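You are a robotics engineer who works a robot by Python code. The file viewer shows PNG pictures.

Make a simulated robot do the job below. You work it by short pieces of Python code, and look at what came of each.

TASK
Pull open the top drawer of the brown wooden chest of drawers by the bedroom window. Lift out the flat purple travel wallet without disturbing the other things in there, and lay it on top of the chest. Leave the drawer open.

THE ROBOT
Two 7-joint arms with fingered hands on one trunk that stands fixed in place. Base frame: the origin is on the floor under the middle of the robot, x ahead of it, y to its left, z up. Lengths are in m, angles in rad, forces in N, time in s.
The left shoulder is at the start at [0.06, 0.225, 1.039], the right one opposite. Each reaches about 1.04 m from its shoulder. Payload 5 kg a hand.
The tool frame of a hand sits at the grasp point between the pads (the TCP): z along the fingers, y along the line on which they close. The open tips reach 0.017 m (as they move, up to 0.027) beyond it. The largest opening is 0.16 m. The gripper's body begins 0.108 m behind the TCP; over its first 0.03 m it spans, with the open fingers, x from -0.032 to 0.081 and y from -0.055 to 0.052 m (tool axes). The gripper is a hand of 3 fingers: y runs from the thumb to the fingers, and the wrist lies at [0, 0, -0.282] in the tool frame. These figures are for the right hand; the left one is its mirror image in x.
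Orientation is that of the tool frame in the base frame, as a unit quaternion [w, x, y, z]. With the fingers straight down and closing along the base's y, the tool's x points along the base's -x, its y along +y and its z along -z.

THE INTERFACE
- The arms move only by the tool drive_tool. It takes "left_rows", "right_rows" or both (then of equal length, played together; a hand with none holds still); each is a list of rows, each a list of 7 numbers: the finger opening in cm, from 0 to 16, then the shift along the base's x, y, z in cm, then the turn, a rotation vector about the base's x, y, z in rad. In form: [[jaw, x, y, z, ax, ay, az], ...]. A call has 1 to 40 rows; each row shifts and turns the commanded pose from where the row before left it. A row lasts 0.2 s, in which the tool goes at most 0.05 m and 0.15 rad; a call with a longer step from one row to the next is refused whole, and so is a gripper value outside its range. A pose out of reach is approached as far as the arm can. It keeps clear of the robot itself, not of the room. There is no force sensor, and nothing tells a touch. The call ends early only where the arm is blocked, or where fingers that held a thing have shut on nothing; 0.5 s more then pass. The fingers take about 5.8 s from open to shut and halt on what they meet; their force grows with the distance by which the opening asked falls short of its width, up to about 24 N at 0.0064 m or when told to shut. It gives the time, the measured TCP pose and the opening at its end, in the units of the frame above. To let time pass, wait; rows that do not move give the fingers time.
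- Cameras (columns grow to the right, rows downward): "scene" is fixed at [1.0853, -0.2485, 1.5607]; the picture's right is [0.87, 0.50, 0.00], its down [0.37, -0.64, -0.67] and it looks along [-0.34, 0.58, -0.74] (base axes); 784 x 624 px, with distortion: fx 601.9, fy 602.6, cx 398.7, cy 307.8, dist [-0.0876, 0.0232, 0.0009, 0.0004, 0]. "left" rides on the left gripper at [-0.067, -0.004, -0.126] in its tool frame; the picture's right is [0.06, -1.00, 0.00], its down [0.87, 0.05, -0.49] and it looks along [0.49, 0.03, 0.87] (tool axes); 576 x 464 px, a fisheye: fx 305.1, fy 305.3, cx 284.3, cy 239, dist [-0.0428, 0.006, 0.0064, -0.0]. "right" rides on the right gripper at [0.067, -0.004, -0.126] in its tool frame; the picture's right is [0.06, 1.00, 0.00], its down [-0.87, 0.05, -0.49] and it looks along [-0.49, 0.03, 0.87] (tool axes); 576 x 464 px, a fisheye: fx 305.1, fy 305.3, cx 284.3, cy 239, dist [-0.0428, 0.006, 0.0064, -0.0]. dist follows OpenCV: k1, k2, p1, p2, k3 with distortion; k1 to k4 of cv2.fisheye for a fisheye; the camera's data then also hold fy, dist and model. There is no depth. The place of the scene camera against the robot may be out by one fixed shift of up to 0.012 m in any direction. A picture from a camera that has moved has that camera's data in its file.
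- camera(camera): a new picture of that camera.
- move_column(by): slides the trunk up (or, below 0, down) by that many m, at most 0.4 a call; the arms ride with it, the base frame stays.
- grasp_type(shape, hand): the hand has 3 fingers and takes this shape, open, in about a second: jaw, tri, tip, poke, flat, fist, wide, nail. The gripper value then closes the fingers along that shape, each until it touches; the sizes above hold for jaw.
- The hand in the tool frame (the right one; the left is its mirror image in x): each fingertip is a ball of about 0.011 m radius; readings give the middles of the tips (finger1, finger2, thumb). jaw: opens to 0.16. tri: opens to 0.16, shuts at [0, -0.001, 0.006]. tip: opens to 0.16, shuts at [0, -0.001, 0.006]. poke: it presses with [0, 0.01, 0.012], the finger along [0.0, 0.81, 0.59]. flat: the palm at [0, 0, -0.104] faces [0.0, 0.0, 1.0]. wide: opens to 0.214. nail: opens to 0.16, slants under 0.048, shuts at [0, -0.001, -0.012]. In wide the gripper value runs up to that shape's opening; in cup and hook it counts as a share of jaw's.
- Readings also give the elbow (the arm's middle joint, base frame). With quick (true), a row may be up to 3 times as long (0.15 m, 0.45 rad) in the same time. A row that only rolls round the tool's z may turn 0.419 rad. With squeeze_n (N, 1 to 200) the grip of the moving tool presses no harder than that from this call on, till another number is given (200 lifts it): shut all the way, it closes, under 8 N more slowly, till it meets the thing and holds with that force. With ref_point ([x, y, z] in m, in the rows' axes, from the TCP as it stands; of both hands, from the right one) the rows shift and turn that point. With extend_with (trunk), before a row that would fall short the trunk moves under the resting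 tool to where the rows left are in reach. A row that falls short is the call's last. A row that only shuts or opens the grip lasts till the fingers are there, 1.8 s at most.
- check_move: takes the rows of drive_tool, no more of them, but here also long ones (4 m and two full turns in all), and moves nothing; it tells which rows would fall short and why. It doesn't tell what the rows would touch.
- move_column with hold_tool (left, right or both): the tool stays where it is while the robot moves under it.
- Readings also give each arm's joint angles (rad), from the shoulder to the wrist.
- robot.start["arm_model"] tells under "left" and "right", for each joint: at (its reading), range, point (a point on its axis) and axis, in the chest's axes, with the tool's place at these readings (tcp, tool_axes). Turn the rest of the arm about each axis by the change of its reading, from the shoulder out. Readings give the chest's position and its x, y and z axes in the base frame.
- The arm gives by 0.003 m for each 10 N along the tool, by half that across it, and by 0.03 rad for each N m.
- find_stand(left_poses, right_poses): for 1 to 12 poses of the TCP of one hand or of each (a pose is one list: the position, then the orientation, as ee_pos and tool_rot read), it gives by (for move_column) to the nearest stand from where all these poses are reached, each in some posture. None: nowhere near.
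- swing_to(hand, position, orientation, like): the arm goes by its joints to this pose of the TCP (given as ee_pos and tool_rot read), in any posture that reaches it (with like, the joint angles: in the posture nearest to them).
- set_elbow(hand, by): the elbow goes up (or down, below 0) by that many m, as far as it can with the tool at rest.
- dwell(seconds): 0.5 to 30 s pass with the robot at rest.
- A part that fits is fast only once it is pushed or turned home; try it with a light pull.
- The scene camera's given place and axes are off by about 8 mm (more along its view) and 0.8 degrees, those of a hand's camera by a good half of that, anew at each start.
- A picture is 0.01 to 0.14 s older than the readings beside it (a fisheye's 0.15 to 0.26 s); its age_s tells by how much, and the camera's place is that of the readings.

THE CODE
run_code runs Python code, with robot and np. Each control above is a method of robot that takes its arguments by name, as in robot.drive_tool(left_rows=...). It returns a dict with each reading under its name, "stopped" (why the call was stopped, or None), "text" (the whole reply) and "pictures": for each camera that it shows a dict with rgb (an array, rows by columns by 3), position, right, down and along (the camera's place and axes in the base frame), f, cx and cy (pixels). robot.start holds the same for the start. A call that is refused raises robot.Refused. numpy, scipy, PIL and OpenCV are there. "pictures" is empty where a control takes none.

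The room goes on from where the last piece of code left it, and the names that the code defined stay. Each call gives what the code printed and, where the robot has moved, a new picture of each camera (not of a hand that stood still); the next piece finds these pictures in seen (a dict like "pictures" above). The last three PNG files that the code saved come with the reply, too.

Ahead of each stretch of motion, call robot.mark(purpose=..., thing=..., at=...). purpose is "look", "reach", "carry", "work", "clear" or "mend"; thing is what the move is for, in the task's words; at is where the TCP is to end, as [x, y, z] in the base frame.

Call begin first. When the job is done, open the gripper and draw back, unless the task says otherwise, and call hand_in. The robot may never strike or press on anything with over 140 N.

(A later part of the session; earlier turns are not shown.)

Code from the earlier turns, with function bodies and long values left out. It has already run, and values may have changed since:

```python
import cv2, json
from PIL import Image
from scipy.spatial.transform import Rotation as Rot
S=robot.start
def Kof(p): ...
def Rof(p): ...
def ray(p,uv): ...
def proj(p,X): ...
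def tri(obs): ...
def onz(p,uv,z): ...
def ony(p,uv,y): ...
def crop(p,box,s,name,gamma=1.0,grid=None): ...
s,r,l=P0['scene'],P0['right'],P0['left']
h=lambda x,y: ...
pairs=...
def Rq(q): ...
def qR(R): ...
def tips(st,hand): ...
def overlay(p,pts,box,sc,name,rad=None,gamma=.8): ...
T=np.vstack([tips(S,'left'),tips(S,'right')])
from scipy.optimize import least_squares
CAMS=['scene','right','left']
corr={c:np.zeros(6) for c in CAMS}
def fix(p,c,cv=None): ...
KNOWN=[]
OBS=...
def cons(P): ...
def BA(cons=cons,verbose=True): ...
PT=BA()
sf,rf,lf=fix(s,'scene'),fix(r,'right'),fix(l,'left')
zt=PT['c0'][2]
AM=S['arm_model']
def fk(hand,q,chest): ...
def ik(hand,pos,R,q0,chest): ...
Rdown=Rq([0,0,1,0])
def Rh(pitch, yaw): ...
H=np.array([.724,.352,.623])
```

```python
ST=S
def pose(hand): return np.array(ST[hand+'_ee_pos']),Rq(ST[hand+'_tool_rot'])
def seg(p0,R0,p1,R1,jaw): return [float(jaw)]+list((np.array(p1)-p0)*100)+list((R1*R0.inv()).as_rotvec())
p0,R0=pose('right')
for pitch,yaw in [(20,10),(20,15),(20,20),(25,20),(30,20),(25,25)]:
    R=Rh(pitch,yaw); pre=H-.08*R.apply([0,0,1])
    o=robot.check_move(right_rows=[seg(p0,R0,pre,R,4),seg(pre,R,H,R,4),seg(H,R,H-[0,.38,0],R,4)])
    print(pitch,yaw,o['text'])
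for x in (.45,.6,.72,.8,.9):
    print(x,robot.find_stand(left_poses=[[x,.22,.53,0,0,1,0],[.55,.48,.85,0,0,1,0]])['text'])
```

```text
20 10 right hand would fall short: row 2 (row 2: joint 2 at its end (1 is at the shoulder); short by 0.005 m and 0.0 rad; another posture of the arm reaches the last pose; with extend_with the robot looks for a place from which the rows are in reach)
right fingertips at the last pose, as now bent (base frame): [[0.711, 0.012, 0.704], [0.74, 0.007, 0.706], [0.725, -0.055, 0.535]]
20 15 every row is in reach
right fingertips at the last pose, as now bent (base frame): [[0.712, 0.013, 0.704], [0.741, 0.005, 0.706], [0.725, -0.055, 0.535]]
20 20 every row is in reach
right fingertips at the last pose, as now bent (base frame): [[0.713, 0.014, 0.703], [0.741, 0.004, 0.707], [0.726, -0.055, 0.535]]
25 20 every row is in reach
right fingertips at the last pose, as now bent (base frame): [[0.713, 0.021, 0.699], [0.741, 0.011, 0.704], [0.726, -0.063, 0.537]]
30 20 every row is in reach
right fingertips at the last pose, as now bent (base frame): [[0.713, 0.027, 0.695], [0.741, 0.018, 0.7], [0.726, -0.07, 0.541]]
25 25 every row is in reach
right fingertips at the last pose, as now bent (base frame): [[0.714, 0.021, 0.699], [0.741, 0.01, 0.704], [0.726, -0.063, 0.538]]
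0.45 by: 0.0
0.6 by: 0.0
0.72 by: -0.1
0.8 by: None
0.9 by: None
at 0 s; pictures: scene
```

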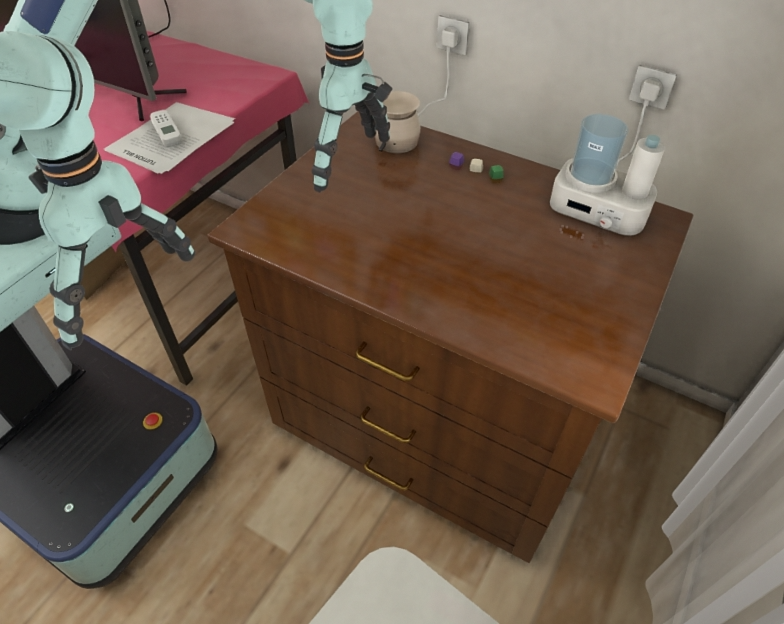

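```python
def upd(o):
    global ST
    ST={**ST,**o}; print(o['text']); return o
robot.mark(purpose='reach',thing='top drawer handle',at=[.724,.352,.623])
upd(robot.move_column(by=-.10))
p0,R0=pose('right')
for pitch,yaw in [(20,5),(20,10),(15,10),(20,15)]:
    R=Rh(pitch,yaw); pre=H-.08*R.apply([0,0,1])
    o=robot.check_move(right_rows=[seg(p0,R0,pre,R,4),seg(pre,R,H+[0,.015,0],R,4),seg(H,R,H-[0,.38,0],R,4)])
    print(pitch,yaw,o['text'])
```

```text
time_s: 1.8
left_ee_pos: [0.5603, 0.5159, 0.8482]
left_tool_rot: [-0.001, 0.0, 1.0, 0.001]
left_gripper_width: 0.1598
left_shape: jaw
left_fingertips: [[-0.0148, 0.0914, 0.0061], [0.0147, 0.0911, 0.0066], [-0.0001, -0.0922, 0.0055]]
left_joint angles: [0.29, 0.408, -0.145, 1.487, -0.661, 1.321, 0.894]
left_elbow: [0.2456, 0.4033, 1.2506]
right_ee_pos: [0.5305, 0.0446, 0.9118]
right_tool_rot: [0.001, 0.0, 1.0, 0.001]
right_gripper_width: 0.1601
right_shape: jaw
right_fingertips: [[0.0145, 0.0901, 0.0067], [-0.0148, 0.0899, 0.0069], [-0.0002, -0.0922, 0.0053]]
right_joint angles: [-0.623, 0.611, 0.003, 1.538, -0.719, 1.442, -1.22]
right_elbow: [0.2729, -0.1863, 1.2812]
trunk travel left (down, up): [-0.327, 0.263]
chest position: [0.0007, 0.0003, 0.9397]
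chest axes: [[1.0, 0.0, -0.0001], [0.0, 1.0, -0.0001], [0.0001, 0.0001, 1.0]]
20 5 every row is in reach
right fingertips at the last pose, as now bent (base frame): [[0.71, 0.025, 0.704], [0.739, 0.023, 0.705], [0.724, -0.04, 0.534]]
20 10 every row is in reach
right fingertips at the last pose, as now bent (base frame): [[0.71, 0.026, 0.703], [0.74, 0.021, 0.705], [0.725, -0.04, 0.534]]
15 10 every row is in reach
right fingertips at the last pose, as now bent (base frame): [[0.71, 0.019, 0.707], [0.74, 0.014, 0.708], [0.725, -0.033, 0.532]]
20 15 every row is in reach
right fingertips at the last pose, as now bent (base frame): [[0.711, 0.027, 0.703], [0.74, 0.02, 0.706], [0.725, -0.041, 0.534]]
at 2 s; pictures: scene, right, left
```

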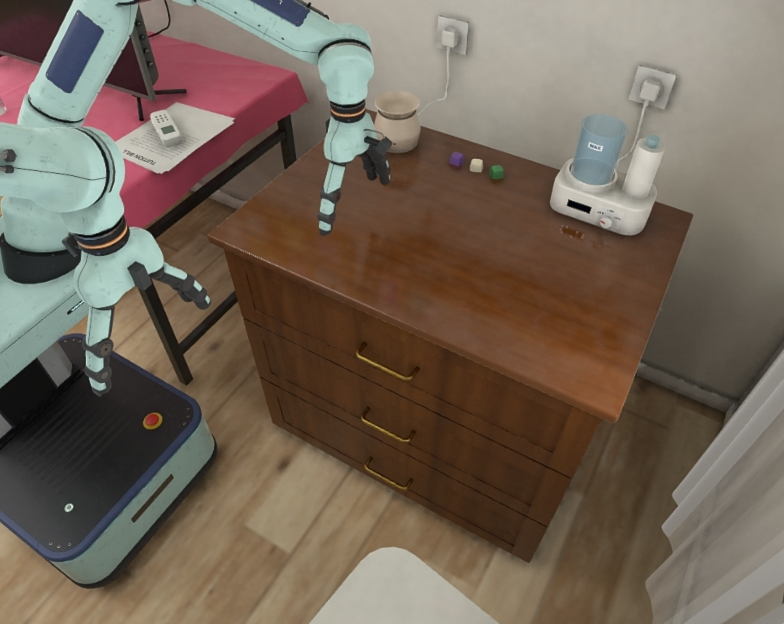

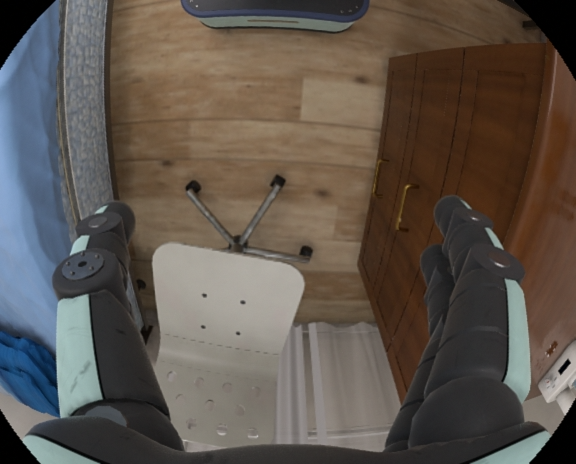

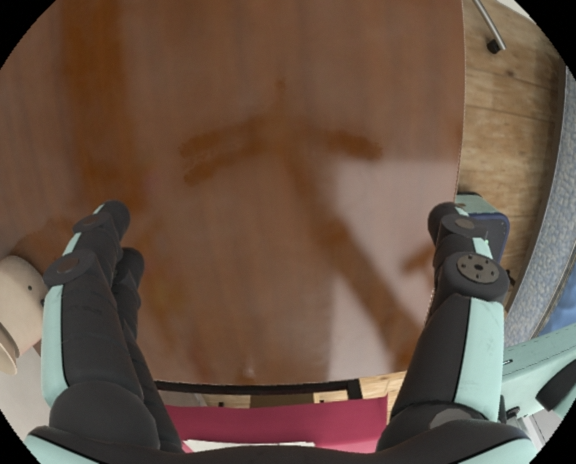

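```python
P1=dict(seen); ST1=dict(ST)
from scipy.interpolate import CubicSpline
def ease(n):
    t=np.arange(n+1)/n; return 0.35*t+0.65*(3*t**2-2*t**3)
def bez(pts,u):
    pts=[np.array(p,float) for p in pts]
    while len(pts)>1: pts=[(1-u)*a+u*b for a,b in zip(pts[:-1],pts[1:])]
    return pts[0]
def path(p0,R0,ctrl,R1,j0,j1,n):
    us=ease(n); rv=(R1*R0.inv()).as_rotvec(); rows=[]
    for i in range(n):
        d=bez([p0]+ctrl,us[i+1])-bez([p0]+ctrl,us[i])
        rows.append([float(j0+(j1-j0)*(i+1)/n)]+list(d*100)+list(rv*(us[i+1]-us[i])))
    a=np.array(rows); print('max step cm',np.linalg.norm(a[:,1:4],axis=1).max().round(2),'rad',np.linalg.norm(a[:,4:],axis=1).max().round(3))
    return a.tolist()
RH=Rh(18,8); pre=H-.07*RH.apply([0,0,1])
p0,R0=pose('right')
rows=path(p0,R0,[pre-.10*RH.apply([0,0,1]),pre],RH,16,4,22)
print(robot.check_move(right_rows=rows)['text'])
robot.mark(purpose='reach',thing='top drawer handle',at=list(H))
upd(robot.drive_tool(right_rows=rows));
```

```text
max step cm 2.81 rad 0.076
every row is in reach
right fingertips at the last pose, as now bent (base frame): [[0.7, 0.322, 0.726], [0.73, 0.318, 0.728], [0.715, 0.262, 0.555]]
time_s: 6.6
left_ee_pos: [0.5614, 0.5148, 0.8479]
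left_tool_rot: [-0.001, 0.0, 1.0, 0.001]
left_gripper_width: 0.1598
left_shape: jaw
left_fingertips: [[-0.0148, 0.0914, 0.0061], [0.0147, 0.0911, 0.0066], [-0.0001, -0.0922, 0.0055]]
left_joint angles: [0.29, 0.41, -0.145, 1.489, -0.661, 1.319, 0.894]
left_elbow: [0.2477, 0.4035, 1.2489]
right_ee_pos: [0.7149, 0.2843, 0.642]
right_tool_rot: [0.054, 0.042, 0.809, 0.583]
right_gripper_width: 0.0402
right_shape: jaw
right_fingertips: [[0.015, 0.0292, 0.0046], [-0.0141, 0.0291, 0.0053], [0.0005, -0.0292, 0.0032]]
right_joint angles: [0.173, 1.724, 0.948, 1.035, -0.206, 0.511, -1.859]
right_elbow: [0.4543, -0.231, 0.8478]
right joints allow a turn about the tool's z of: [5.76, -1.571]
trunk travel left (down, up): [-0.327, 0.263]
chest position: [0.0007, 0.0003, 0.9397]
chest axes: [[1.0, 0.0, -0.0002], [0.0, 1.0, -0.0001], [0.0002, 0.0001, 1.0]]
at 7 s; pictures: scene, right
```

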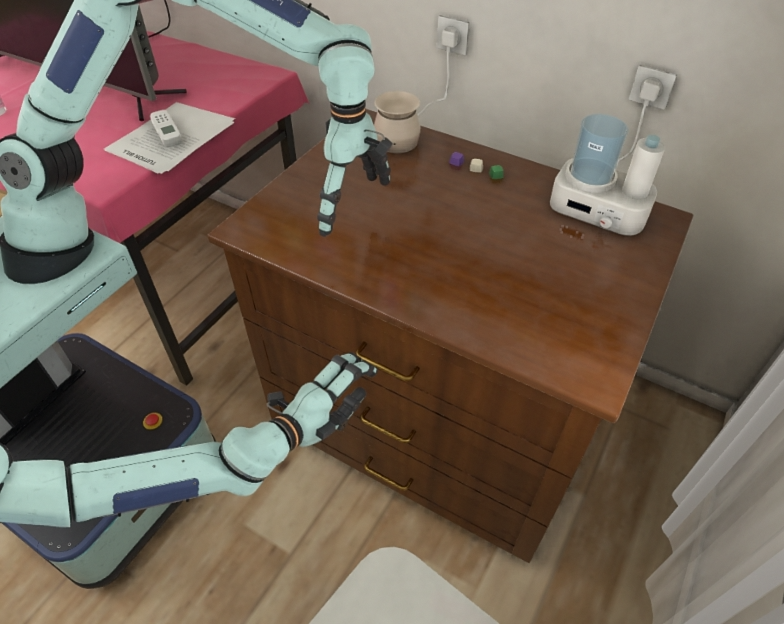

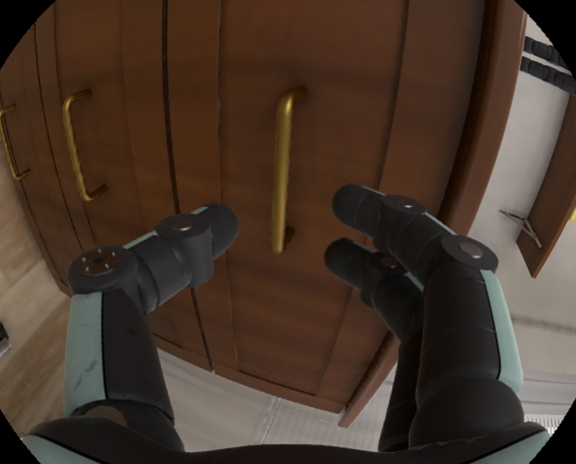

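```python
P2=dict(seen); ST2=dict(ST)
crop(P2['right'],(240,70,340,270),6,'a.png',.7,10)
crop(P2['right'],(0,70,130,220),7,'b.png',.7,10)
overlay(fix(P2['scene'],'scene'),tips(ST,'right'),(280,320,430,450),7,'c.png',.011)
for k in PT: print(k,proj(fix(P2['right'],'right'),PT[k]))
```

```text
b_c0 [[ -1.1332 115.922 ]]
b_c1 [[ 15.6529 179.8201]]
b_f0 [[ 13.7986 107.4369]]
b_f1 [[ 29.396  172.6182]]
c0 [[111.3415 624.6067]]
c1 [[347.9818 426.3287]]
ff [[ 60.4173 290.0157]]
fn [[-20.2524 -57.0811]]
gc [[420.8889 106.6741]]
m_c0 [[ 67.8147 104.8264]]
m_c1 [[ 88.7871 200.2881]]
m_f0 [[89.0534 93.9857]]
m_f1 [[106.124  189.6732]]
pc [[428.0883  64.0014]]
t_c0 [[292.7739 105.2303]]
t_c1 [[282.6434 252.6101]]
wc [[424.6328  85.3494]]
at 7 s; pictures: a.png, b.png, c.png
```

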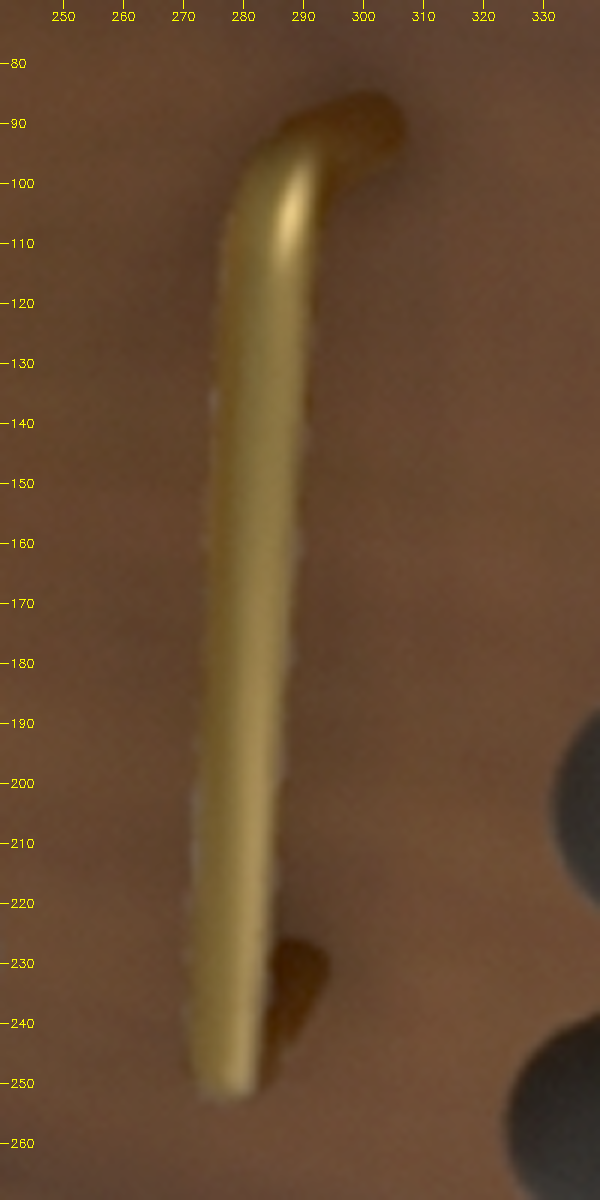

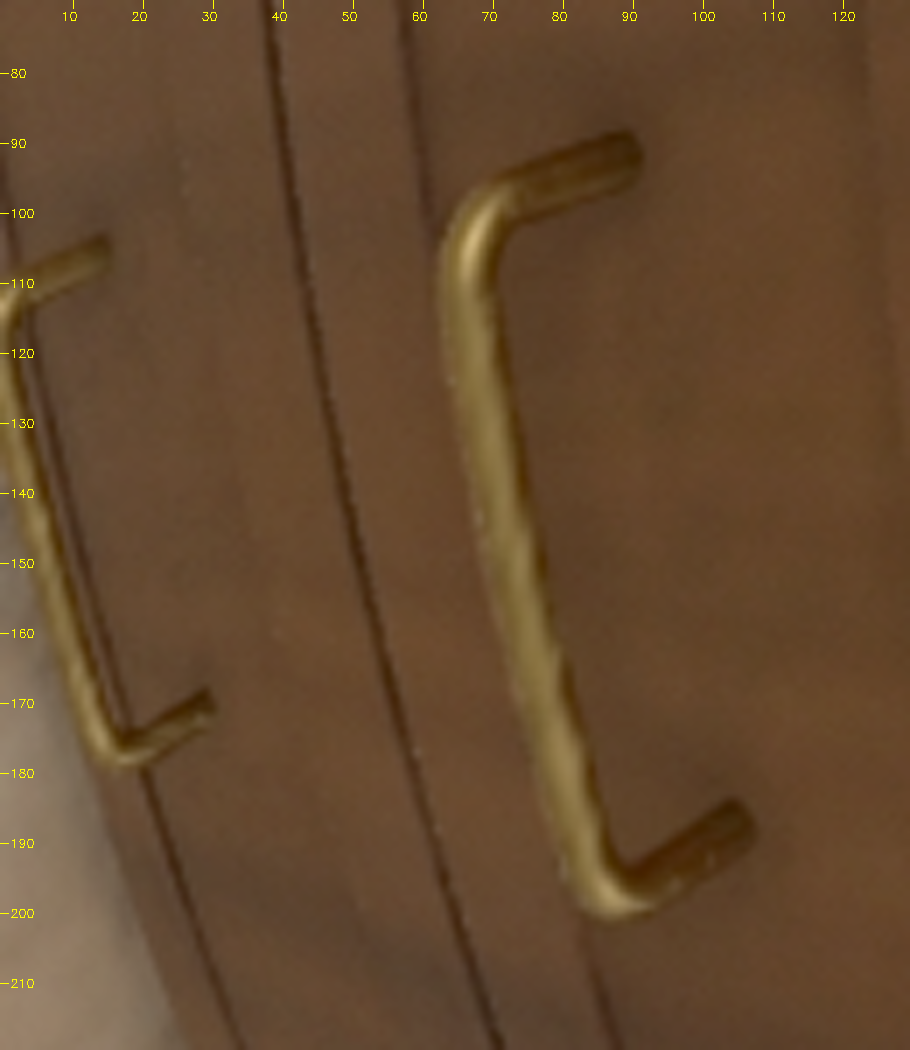

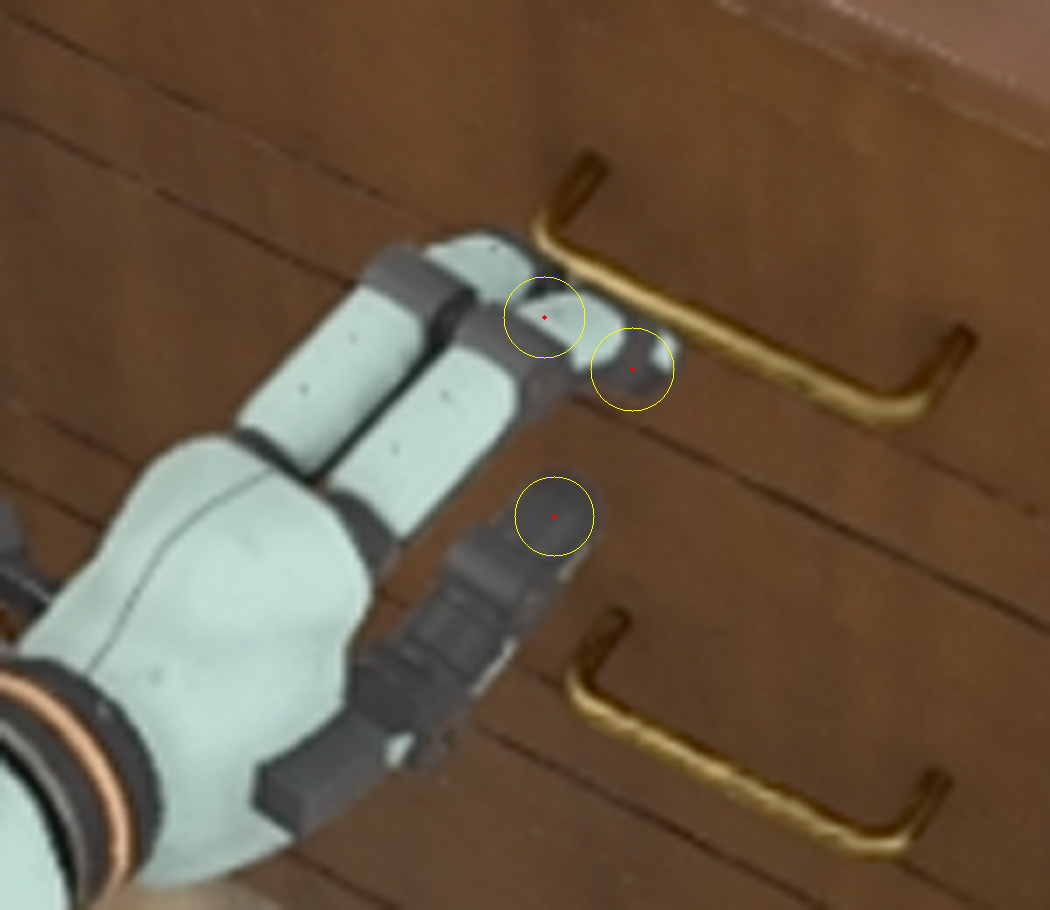

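```python
r2=P2['right']
OBS+=[('t_c0','right',r2,(286.5,101),3),('t_c1','right',r2,(277.5,248),2),('t_f0','right',r2,(301,90.5),1),('t_f1','right',r2,(289.3,230),1),
('t_f0','scene',s,(364.5,342.5),.8),('t_f1','scene',s,(417.5,367),.8),
('m_c0','right',r2,(67.8,101.5),1.5),('m_c1','right',r2,(87.3,197),1.5),('m_f0','right',r2,(89.5,92),1),('m_f1','right',r2,(105.5,186.3),1),
('b_f0','right',r2,(15,105.3),1),('b_f1','right',r2,(29.7,169.8),1),('b_c1','right',r2,(16.3,176.5),1.5)]
KNOWN.append((tips(ST,'right')[2],'scene',s,(359.3,392.5),1))
def cons2(P):
    o=cons(P)
    for a,b in [('t_f0','t_f1'),('t_f0','t_c0'),('m_f0','m_c0')]: o.append((P[a][2]-P[b][2])/.001)
    for a,b in [('m_f0','t_f0'),('m_f1','t_f1')]: o+=list((P[a][:2]-P[b][:2])/.001)
    return o
PT=BA(cons2)
```

```text
cost 12.190889279560324 {'scene': array([ 0.0098, -0.0014,  0.0018, -0.0021,  0.0057, -0.006 ]), 'right': array([-0.0001,  0.001 , -0.0044,  0.0054,  0.0039,  0.0005]), 'left': array([ 0.0023, -0.003 , -0.0008,  0.0011,  0.0022,  0.0037])}
b_c0 [0.6653 0.352  0.1441] [0.0016 0.0019 0.0053]
b_c1 [0.7807 0.352  0.1439] [0.0017 0.0019 0.0053]
b_f0 [0.6625 0.3833 0.1446] [0.0016 0.002  0.0053]
b_f1 [0.783  0.3832 0.1446] [0.0017 0.002  0.0052]
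c0 [0.2985 0.3681 0.7547] [0.003  0.0027 0.0033]
c1 [1.1486 0.3675 0.7544] [0.0037 0.0053 0.0036]
ff [1.1254 0.3858 0.0239] [0.0038 0.0048 0.0102]
fn [0.3203 0.3852 0.0239] [0.0047 0.0048 0.0103]
gc [0.7226 0.8538 0.7644] [0.0022 0.0068 0.0054]
m_c0 [0.6655 0.3519 0.381 ] [0.0014 0.0017 0.003 ]
m_c1 [0.7804 0.3522 0.3814] [0.0016 0.0018 0.0032]
m_f0 [0.6625 0.3832 0.3809] [0.0014 0.0018 0.003 ]
m_f1 [0.7829 0.3833 0.3808] [0.0016 0.0018 0.0031]
pc [0.6226 0.8542 0.7643] [0.0028 0.0072 0.0055]
t_c0 [0.6654 0.352  0.6181] [0.0014 0.0016 0.0015]
t_c1 [0.7806 0.352  0.6181] [0.0015 0.0017 0.0017]
t_f0 [0.6622 0.3834 0.6181] [0.0012 0.0019 0.0014]
t_f1 [0.7832 0.3833 0.6181] [0.0015 0.0018 0.0014]
wc [0.6726 0.8557 0.7645] [0.0024 0.0072 0.0056]
res [ 0.5302 -0.0479  1.0057] scene [ 2.8125 -2.6062]
at 7 s; pictures: none, as the robot has not moved
```

```python
G=np.array([.7228,.3545,.6163])
p0,R0=pose('right')
rows=path(p0,R0,[G],RH,4,2.8,7)+[[0,0,0,0,0,0,0]]
robot.mark(purpose='reach',thing='top drawer handle',at=list(G))
upd(robot.drive_tool(right_rows=rows)); print(tips(ST,'right'))
```

```text
max step cm 1.42 rad 0.002
time_s: 10.3
left_ee_pos: [0.5616, 0.5152, 0.8476]
left_tool_rot: [-0.001, 0.0, 1.0, 0.001]
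left_gripper_width: 0.1598
left_shape: jaw
left_fingertips: [[-0.0148, 0.0914, 0.0061], [0.0147, 0.0911, 0.0066], [-0.0001, -0.0922, 0.0055]]
left_joint angles: [0.29, 0.41, -0.145, 1.487, -0.661, 1.321, 0.894]
left_elbow: [0.2474, 0.4015, 1.251]
right_ee_pos: [0.7207, 0.3562, 0.6141]
right_tool_rot: [0.057, 0.038, 0.808, 0.585]
right_gripper_width: 0.0
right_shape: jaw
right_fingertips: [[0.0146, 0.004, 0.0027], [-0.0148, 0.0066, 0.0034], [-0.0001, -0.0057, 0.0029]]
right_joint angles: [-0.026, 1.876, 0.998, 0.696, -0.218, 0.62, -1.93]
right_elbow: [0.4357, -0.1374, 0.8219]
right joints allow a turn about the tool's z of: [5.411, -1.222]
trunk travel left (down, up): [-0.327, 0.263]
chest position: [0.0011, 0.0006, 0.9396]
chest axes: [[1.0, 0.0004, -0.0006], [-0.0004, 1.0, -0.0005], [0.0006, 0.0005, 1.0]]
[[0.7066 0.3619 0.6164]
 [0.7358 0.3596 0.62  ]
 [0.7212 0.3571 0.6078]]
at 10 s; pictures: scene, right
```

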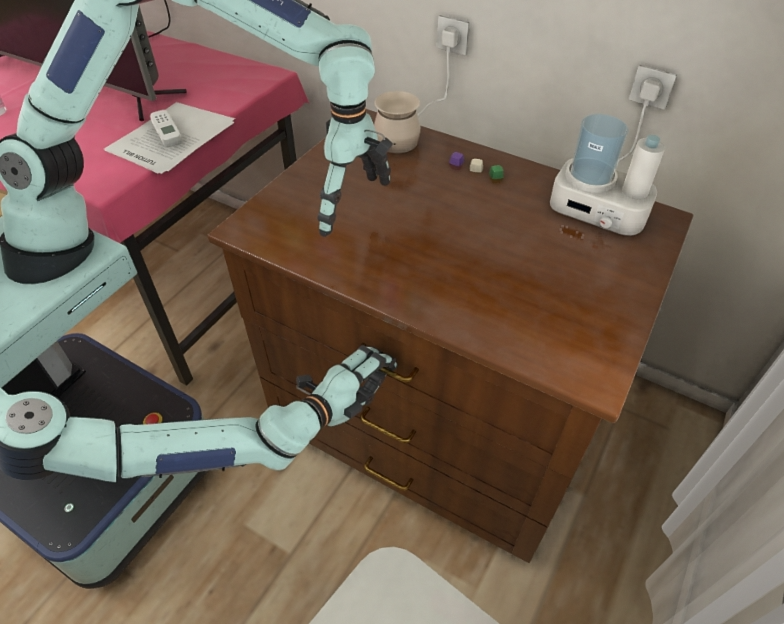

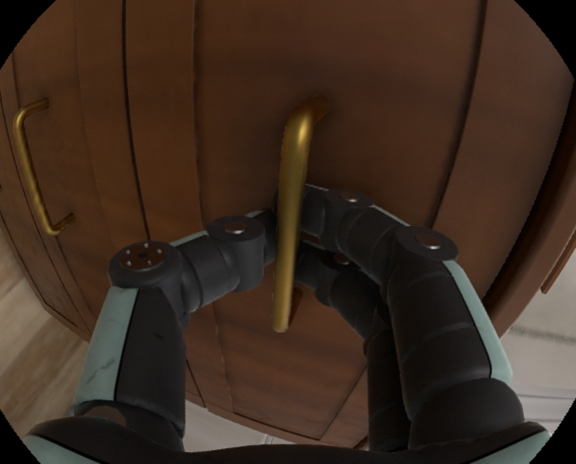

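```python
P3=dict(seen); ST3=dict(ST)
rows=path(G,RH,[G-[0,.24,0]],RH,0,0,20)
robot.mark(purpose='work',thing='top drawer',at=list(G-[0,.24,0]))
upd(robot.drive_tool(right_rows=rows)); print(tips(ST,'right'))
```

```text
max step cm 1.59 rad 0.0
time_s: 14.6
left_ee_pos: [0.5617, 0.5147, 0.8477]
left_tool_rot: [-0.001, 0.0, 1.0, 0.001]
left_gripper_width: 0.1598
left_shape: jaw
left_fingertips: [[-0.0148, 0.0914, 0.0061], [0.0147, 0.0911, 0.0066], [-0.0001, -0.0922, 0.0055]]
left_joint angles: [0.29, 0.41, -0.145, 1.487, -0.661, 1.319, 0.894]
left_elbow: [0.2443, 0.4018, 1.2484]
right_ee_pos: [0.7217, 0.1172, 0.6145]
right_tool_rot: [0.056, 0.039, 0.807, 0.586]
right_gripper_width: 0.0
right_shape: jaw
right_fingertips: [[0.0144, 0.003, 0.0034], [-0.0147, 0.0056, 0.0046], [-0.0001, -0.0057, 0.0029]]
right_joint angles: [0.487, 1.646, 0.935, 1.182, -0.281, 0.688, -2.014]
right_elbow: [0.4273, -0.3543, 0.8356]
right joints allow a turn about the tool's z of: [5.934, -1.222]
trunk travel left (down, up): [-0.327, 0.263]
chest position: [0.0009, 0.0003, 0.9397]
chest axes: [[1.0, 0.0, -0.0004], [0.0, 1.0, -0.0002], [0.0004, 0.0002, 1.0]]
[[0.7079 0.1232 0.6157]
 [0.7369 0.1214 0.6191]
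 [0.7222 0.1182 0.6082]]
at 15 s; pictures: scene, right
```

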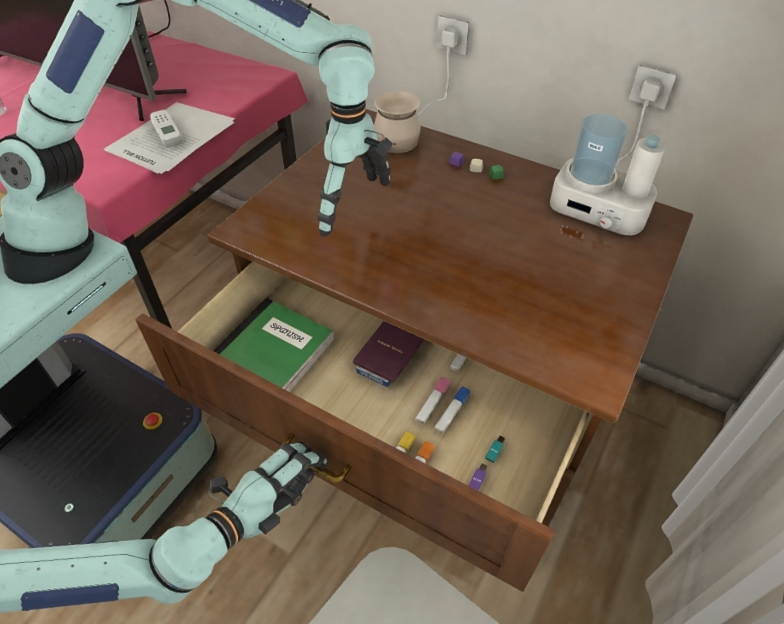

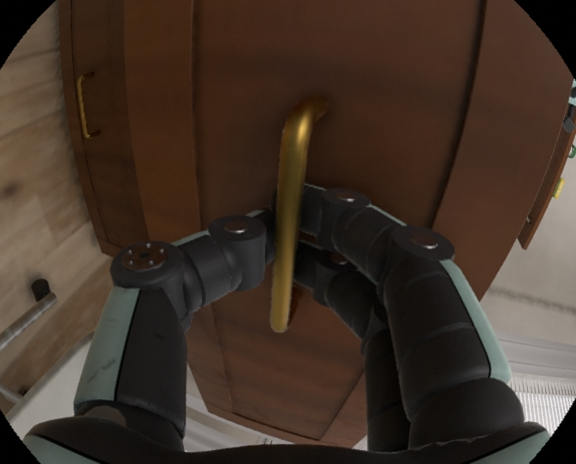

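```python
P4=dict(seen); ST4=dict(ST)
crop(P4['scene'],(330,300,450,410),9,'a.png',.7,10)
crop(P4['scene'],(130,240,620,600),3,'b.png',.8,20)
sf=fix(s,'scene')
for z in (.53,.56):
    print(z,[onz(sf,uv,z) for uv in [(354,363),(390,381),(423,341),(383,322)]])
print('front top',ony(sf,(137,319),.383-.238),ony(sf,(551,535),.383-.238),ony(sf,(523,590),.383-.238))
```

```text
0.53 [array([0.6322, 0.3835, 0.53  ]), array([0.722 , 0.3821, 0.53  ]), array([0.7305, 0.5107, 0.53  ]), array([0.6263, 0.5135, 0.53  ])]
0.56 [array([0.6456, 0.3653, 0.56  ]), array([0.7328, 0.364 , 0.56  ]), array([0.741 , 0.4888, 0.56  ]), array([0.6399, 0.4915, 0.56  ])]
front top [0.3154 0.145  0.7249] [1.1236 0.145  0.7348] [1.1258 0.145  0.4892]
at 15 s; pictures: a.png, b.png
```

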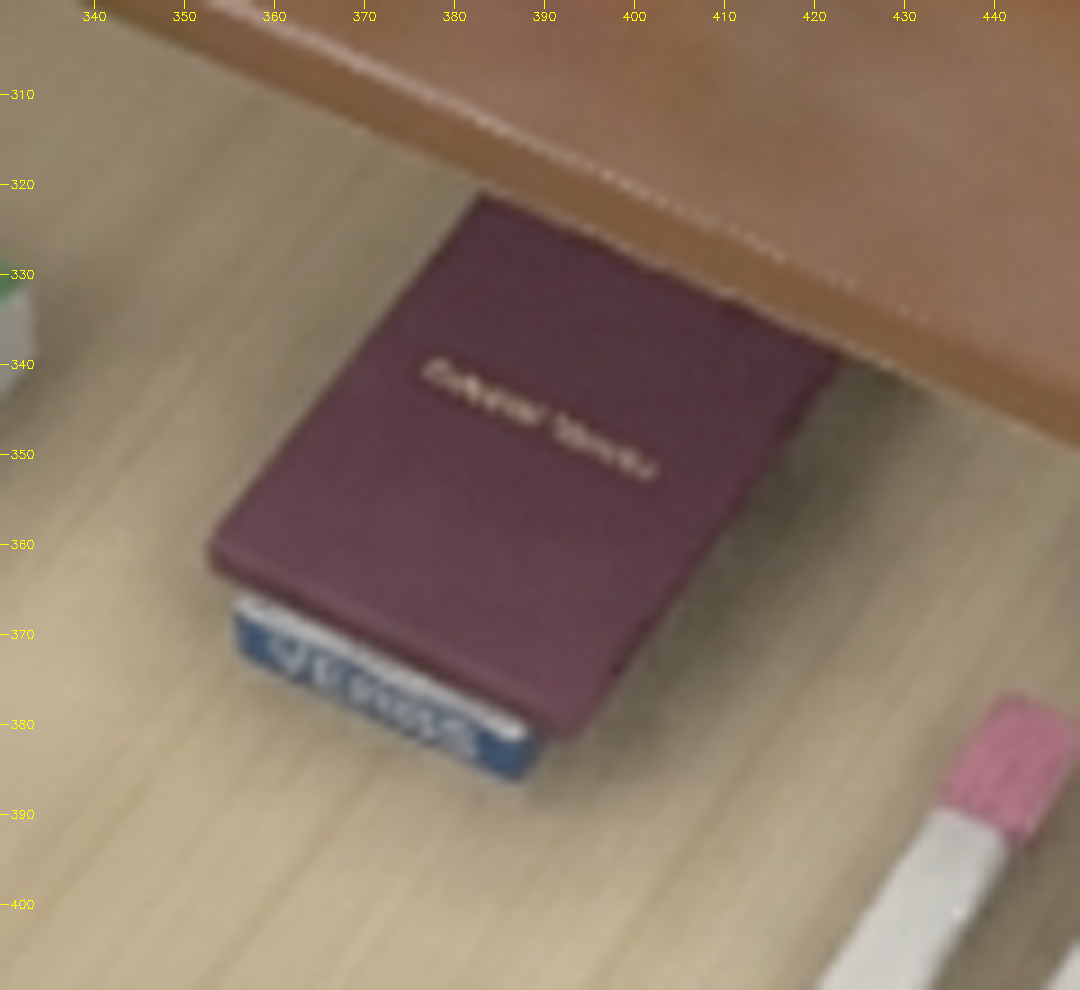

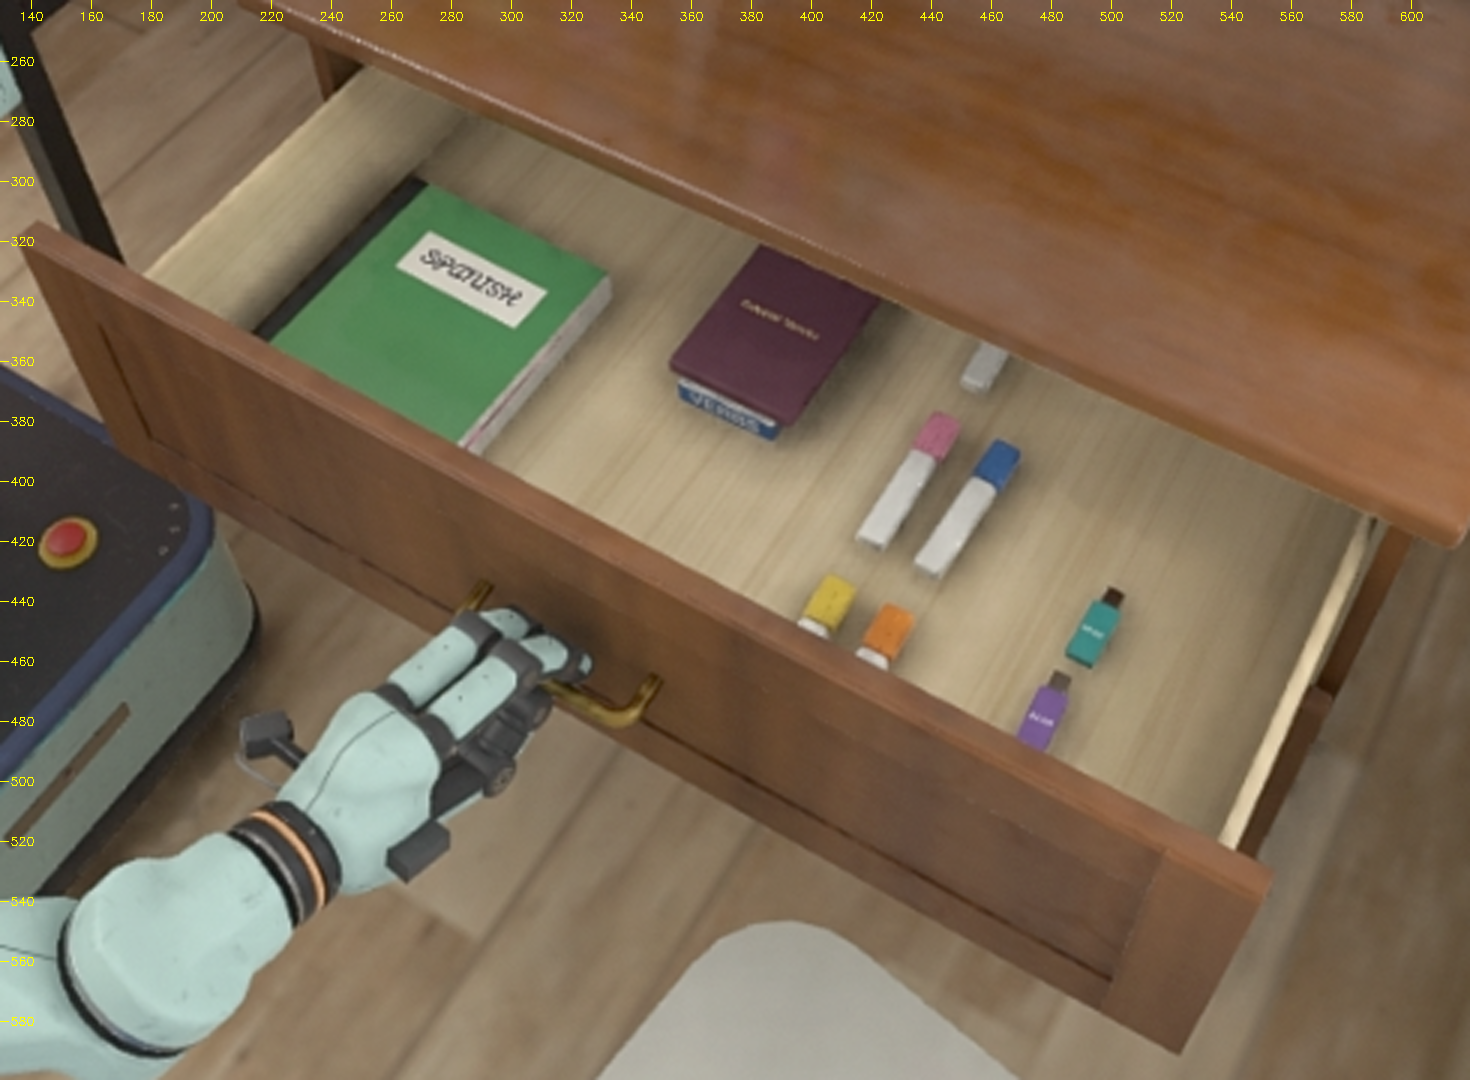

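```python
def ortho(p,z,xr,yr,res=.001,gamma=.8):
    xs=np.arange(xr[0],xr[1],res); ys=np.arange(yr[1],yr[0],-res)
    X,Y=np.meshgrid(xs,ys); u=proj(p,np.stack([X,Y,np.full_like(X,z)],-1).reshape(-1,3)).reshape(*X.shape,2).astype(np.float32)
    a=cv2.remap(p['rgb'],u[...,0],u[...,1],cv2.INTER_CUBIC)
    return (255*(a/255.)**gamma).astype(np.uint8)
def ticks(a,xr,yr,res,step,full=False):
    a=a.copy()
    for x in np.arange(np.ceil(xr[0]/step-1e-6)*step,xr[1],step):
        X=int(round((x-xr[0])/res)); cv2.line(a,(X,0),(X,a.shape[0] if full else 8),(255,255,0),1); cv2.putText(a,'%.2f'%x,(X-14,20),0,.4,(255,255,0),1)
    for y in np.arange(np.ceil(yr[0]/step-1e-6)*step,yr[1],step):
        Y=int(round((yr[1]-y)/res)); cv2.line(a,(0,Y),(a.shape[1] if full else 8,Y),(255,255,0),1); cv2.putText(a,'%.2f'%y,(10,Y+4),0,.4,(255,255,0),1)
    return a
rf=fix(r,'right')
xr,yr=(.75,1.3),(-.3,.25)
ims=[]
for z in (.41,.44,.47):
    a=ortho(sf,z,xr,yr);b=ortho(rf,z,xr,yr); ims.append(ticks((a//2+b//2),xr,yr,.001,.05))
Image.fromarray(np.hstack(ims)).save('a.png')
```

```text
at 15 s; pictures: a.png
```

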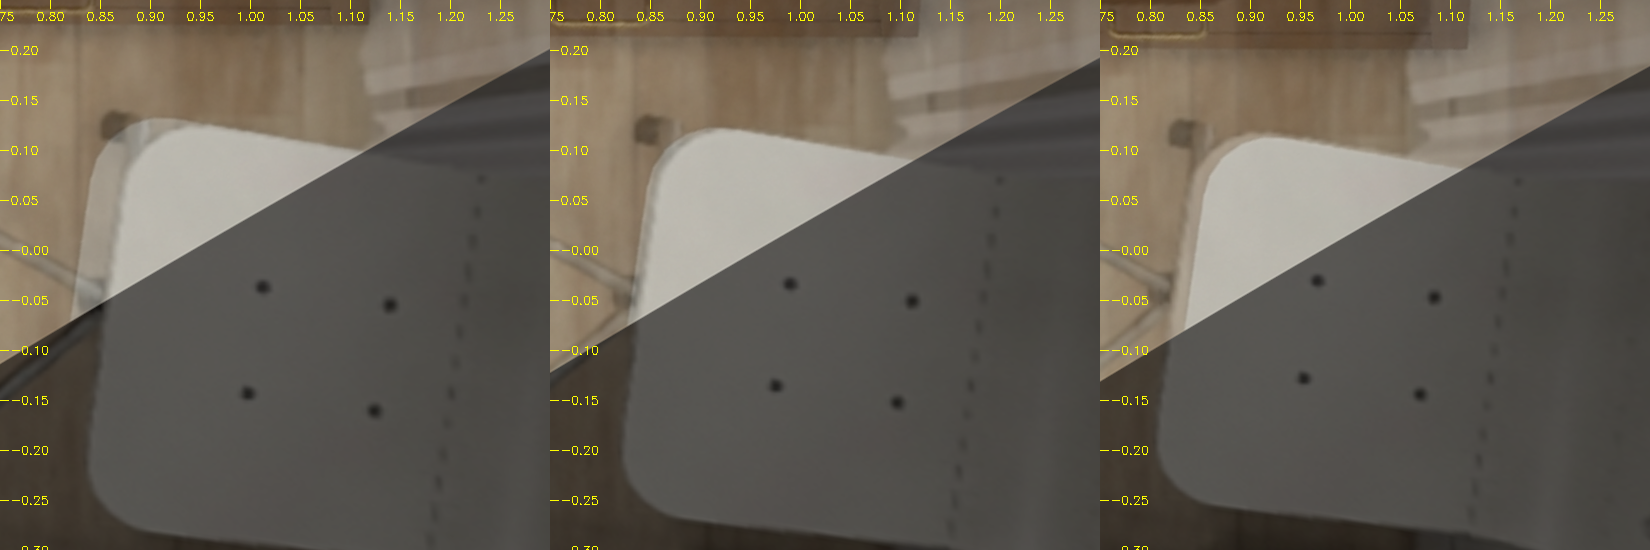

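```python
rows=path(G-[0,.24,0],RH,[G-[0,.37,0]],RH,0,0,14)
robot.mark(purpose='work',thing='top drawer',at=list(G-[0,.37,0]))
upd(robot.drive_tool(right_rows=rows)); print(tips(ST,'right'))
```

```text
max step cm 1.22 rad 0.0
time_s: 17.8
left_ee_pos: [0.5617, 0.5147, 0.8478]
left_tool_rot: [-0.001, 0.0, 1.0, 0.001]
left_gripper_width: 0.1598
left_shape: jaw
left_fingertips: [[-0.0148, 0.0914, 0.0061], [0.0147, 0.0911, 0.0066], [-0.0001, -0.0922, 0.0055]]
left_joint angles: [0.29, 0.41, -0.145, 1.487, -0.661, 1.319, 0.894]
left_elbow: [0.2443, 0.4018, 1.2484]
right_ee_pos: [0.7214, -0.0133, 0.6153]
right_tool_rot: [0.055, 0.039, 0.807, 0.586]
right_gripper_width: 0.0
right_shape: jaw
right_fingertips: [[0.0144, 0.003, 0.0034], [-0.0145, 0.0042, 0.0049], [0.0001, -0.0075, 0.0023]]
right_joint angles: [0.668, 1.559, 0.927, 1.194, -0.333, 0.902, -2.131]
right_elbow: [0.3954, -0.429, 0.8447]
right joints allow a turn about the tool's z of: [6.109, -1.047]
trunk travel left (down, up): [-0.327, 0.263]
chest position: [0.001, 0.0003, 0.9397]
chest axes: [[1.0, -0.0001, -0.0005], [0.0001, 1.0, -0.0001], [0.0005, 0.0001, 1.0]]
[[ 0.7076 -0.0073  0.6165]
 [ 0.7364 -0.0092  0.6184]
 [ 0.7216 -0.0134  0.6075]]
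at 18 s; pictures: scene, right
```

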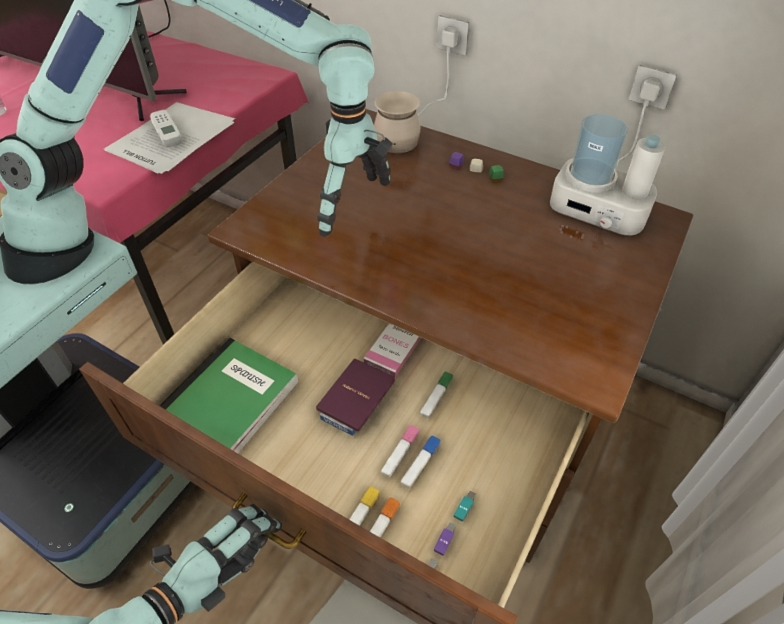

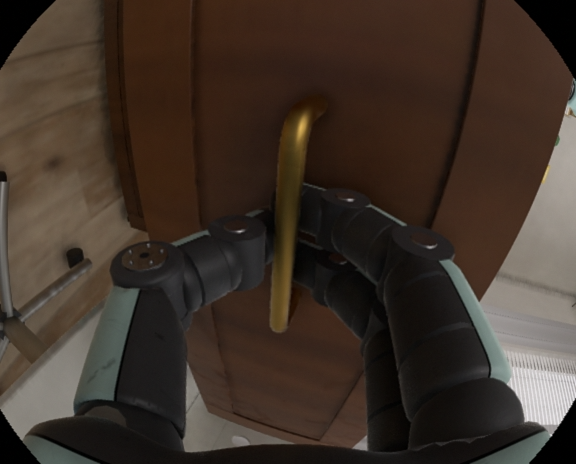

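```python
P5=dict(seen); ST5=dict(ST)
crop(P5['scene'],(300,320,430,445),8,'a.png',.7,10)
s4=fix(P4['scene'],'scene'); s5=fix(P5['scene'],'scene')
s4s=dict(s4); s4s['position']=s4['position']-np.array([0,.1305,0])
def ncc(a,b):
    a=a.astype(float);b=b.astype(float); a=a-a.mean((0,1)); b=b-b.mean((0,1)); return (a*b).sum()/np.sqrt((a*a).sum()*(b*b).sum())
def sweep(pa,pb,uv,half,zs):
    best=[]
    for z in zs:
        c=onz(pa,uv,z); xr=(c[0]-half,c[0]+half-1e-5); yr=(c[1]-half+1e-5,c[1]+half)
        best.append(ncc(ortho(pa,z,xr,yr),ortho(pb,z,xr,yr)))
    i=int(np.argmax(best)); return onz(pa,uv,zs[i]),best[i]
zs=np.arange(.48,.64,.002)
for n,uv,hf in [('wallet text',(356,391),.03),('usb',(464,506),.03),('spanish',(247,375),.05),('marker',(411,435),.03)]: print(n,sweep(s5,s4s,uv,hf,zs))
xr,yr=(.5,.9),(.15,.5)
Image.fromarray(ticks(ortho(s5,.56,xr,yr,.0004),xr,yr,.0004,.02)).save('b.png')
```

```text
wallet text (array([0.6923, 0.3011, 0.574 ]), np.float64(0.9304994165896695))
usb (array([0.977 , 0.2066, 0.546 ]), np.float64(0.9132821756345945))
spanish (array([0.4822, 0.2221, 0.574 ]), np.float64(0.9871542314155958))
marker (array([0.8294, 0.2782, 0.558 ]), np.float64(0.954740843959913))
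at 18 s; pictures: a.png, b.png
```

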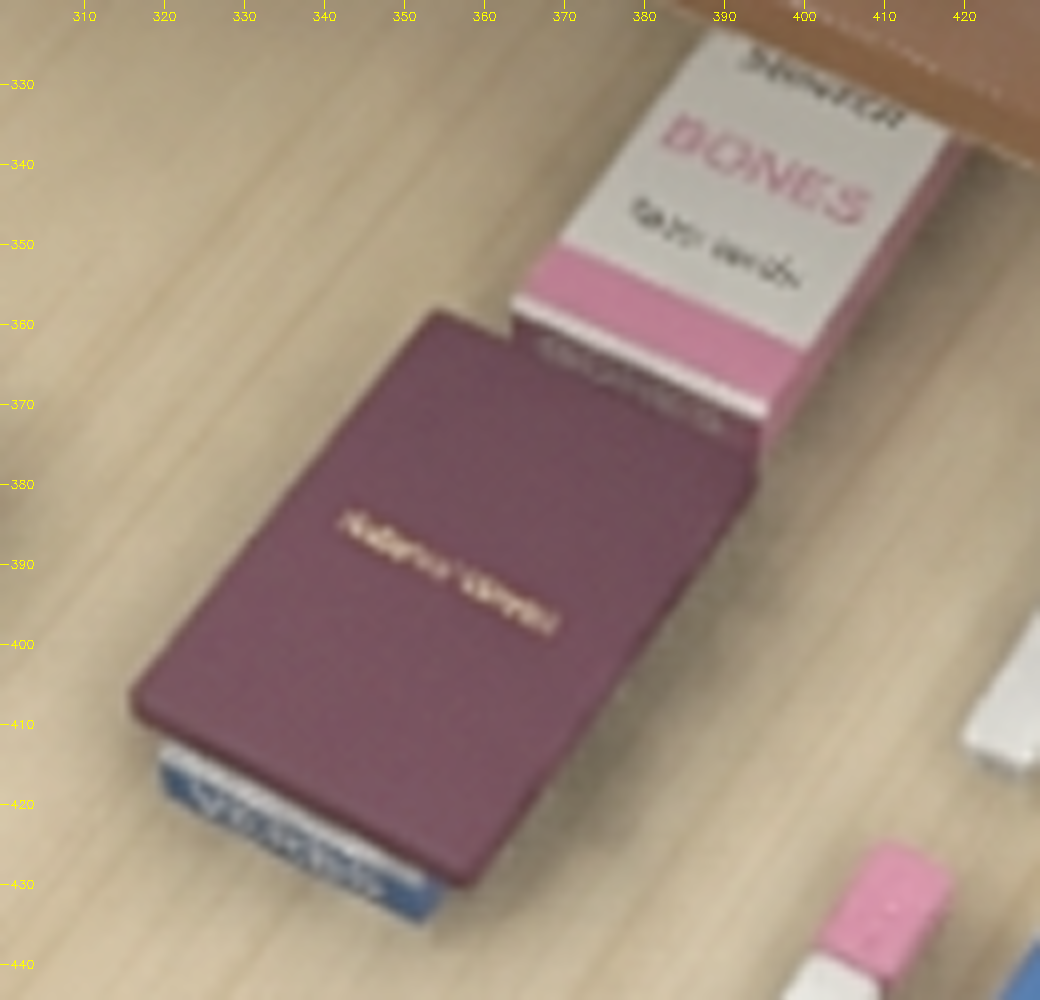

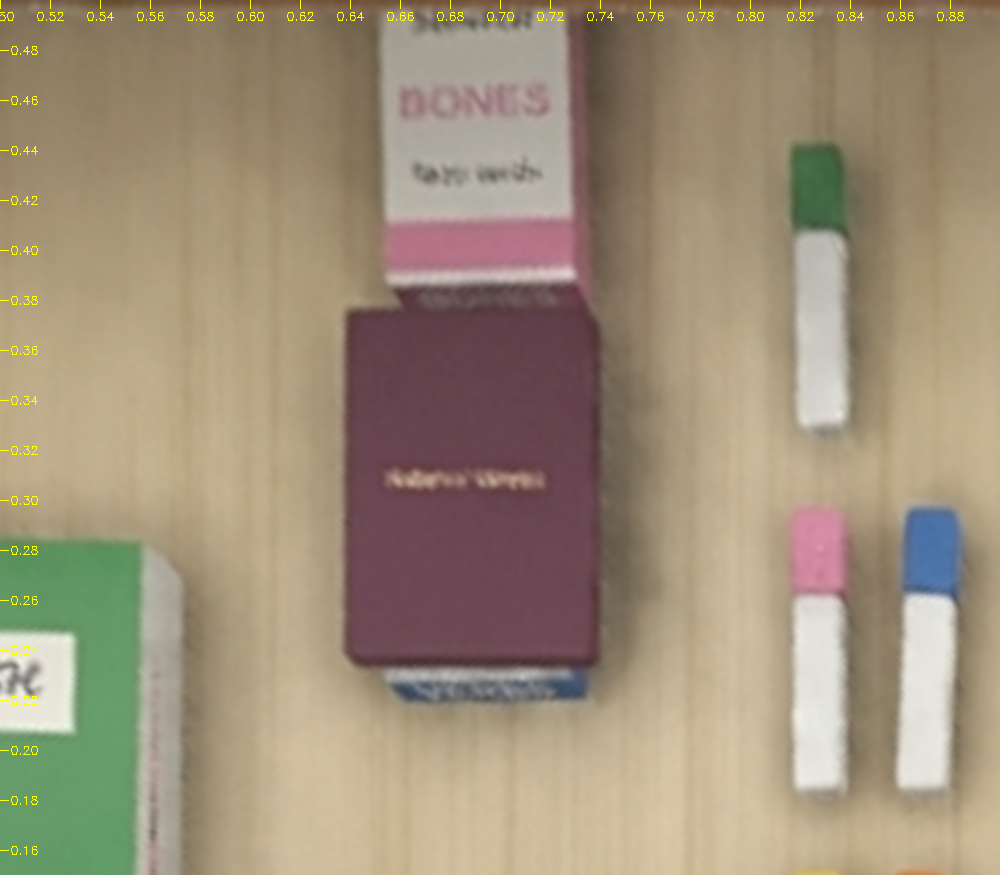

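```python
p0=G-[0,.37,0]; back=p0-.09*RH.apply([0,0,1])+[0,0,.01]
rows=[[3.0,0,0,0,0,0,0]]+path(p0,RH,[p0-.05*RH.apply([0,0,1]),back],RH,3,5,7)
print(robot.check_move(right_rows=rows)['text'])
robot.mark(purpose='clear',thing='top drawer handle',at=list(back))
upd(robot.drive_tool(right_rows=rows));
RW=Rot.from_rotvec([0,0,-np.pi/2])*Rdown
print(RW.as_matrix())
p0,R0=pose('left'); preW=np.array([.692,.296,.665])
rowsL=path(p0,R0,[np.array([.64,.30,.87]),np.array([.692,.26,.86]),preW],RW,16,12.5,18)
print(robot.check_move(left_rows=rowsL+[[12.5,0,0,-10,0,0,0]])['text'])
# clearance of fingertips on this path
p=p0.copy();R=R0
for w in rowsL:
    p=p+np.array(w[1:4])/100; R=Rot.from_rotvec(w[4:])*R
    o=w[0]/200+.011
    t=p+R.apply([[.015,o,.016],[-.015,o,.016],[0,-o,.016]])
    print(p.round(3),'max tip y %.3f z %.3f'%(t[:,1].max()+.011,t[:,2].min()-.011))
```

```text
max step cm 1.76 rad 0.0
every row is in reach
right fingertips at the last pose, as now bent (base frame): [[0.695, -0.092, 0.657], [0.725, -0.095, 0.659], [0.71, -0.098, 0.648]]
time_s: 21.1
left_ee_pos: [0.5618, 0.5146, 0.8483]
left_tool_rot: [-0.001, 0.0, 1.0, 0.001]
left_gripper_width: 0.1598
left_shape: jaw
left_fingertips: [[-0.0148, 0.0914, 0.0061], [0.0147, 0.0911, 0.0066], [-0.0001, -0.0922, 0.0055]]
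left_joint angles: [0.29, 0.41, -0.145, 1.487, -0.661, 1.321, 0.894]
left_elbow: [0.2443, 0.4018, 1.2484]
right_ee_pos: [0.7093, -0.0986, 0.6557]
right_tool_rot: [0.057, 0.041, 0.807, 0.586]
right_gripper_width: 0.0474
right_shape: jaw
right_fingertips: [[0.015, 0.0347, 0.0069], [-0.015, 0.0352, 0.0067], [0.0006, -0.0356, 0.0056]]
right_joint angles: [0.789, 1.433, 0.939, 1.264, -0.346, 1.023, -2.161]
right_elbow: [0.3638, -0.4811, 0.8798]
right joints allow a turn about the tool's z of: [6.283, -1.047]
trunk travel left (down, up): [-0.327, 0.263]
chest position: [0.0008, 0.0002, 0.9397]
chest axes: [[1.0, 0.0, -0.0002], [0.0, 1.0, 0.0], [0.0002, 0.0, 1.0]]
[[-0.  1.  0.]
 [ 1.  0.  0.]
 [ 0.  0. -1.]]
max step cm 2.99 rad 0.115
every row is in reach
left fingertips at the last pose, as now bent (base frame): [[0.782, 0.281, 0.559], [0.782, 0.311, 0.559], [0.599, 0.296, 0.56]]
[0.568 0.499 0.85 ] max tip y 0.600 z 0.823
[0.576 0.477 0.852] max tip y 0.578 z 0.825
[0.586 0.452 0.854] max tip y 0.552 z 0.827
[0.597 0.425 0.856] max tip y 0.524 z 0.829
[0.609 0.397 0.856] max tip y 0.495 z 0.829
[0.622 0.371 0.856] max tip y 0.466 z 0.828
[0.634 0.348 0.853] max tip y 0.438 z 0.826
[0.646 0.328 0.847] max tip y 0.413 z 0.820
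[0.656 0.311 0.838] max tip y 0.391 z 0.811
[0.666 0.299 0.825] max tip y 0.372 z 0.798
[0.674 0.291 0.809] max tip y 0.357 z 0.782
[0.68  0.286 0.79 ] max tip y 0.345 z 0.763
[0.685 0.284 0.768] max tip y 0.336 z 0.741
[0.688 0.285 0.745] max tip y 0.330 z 0.718
[0.69  0.287 0.721] max tip y 0.326 z 0.694
[0.691 0.29  0.699] max tip y 0.323 z 0.672
[0.692 0.293 0.679] max tip y 0.322 z 0.652
[0.692 0.296 0.665] max tip y 0.322 z 0.638
at 21 s; pictures: scene, right
```

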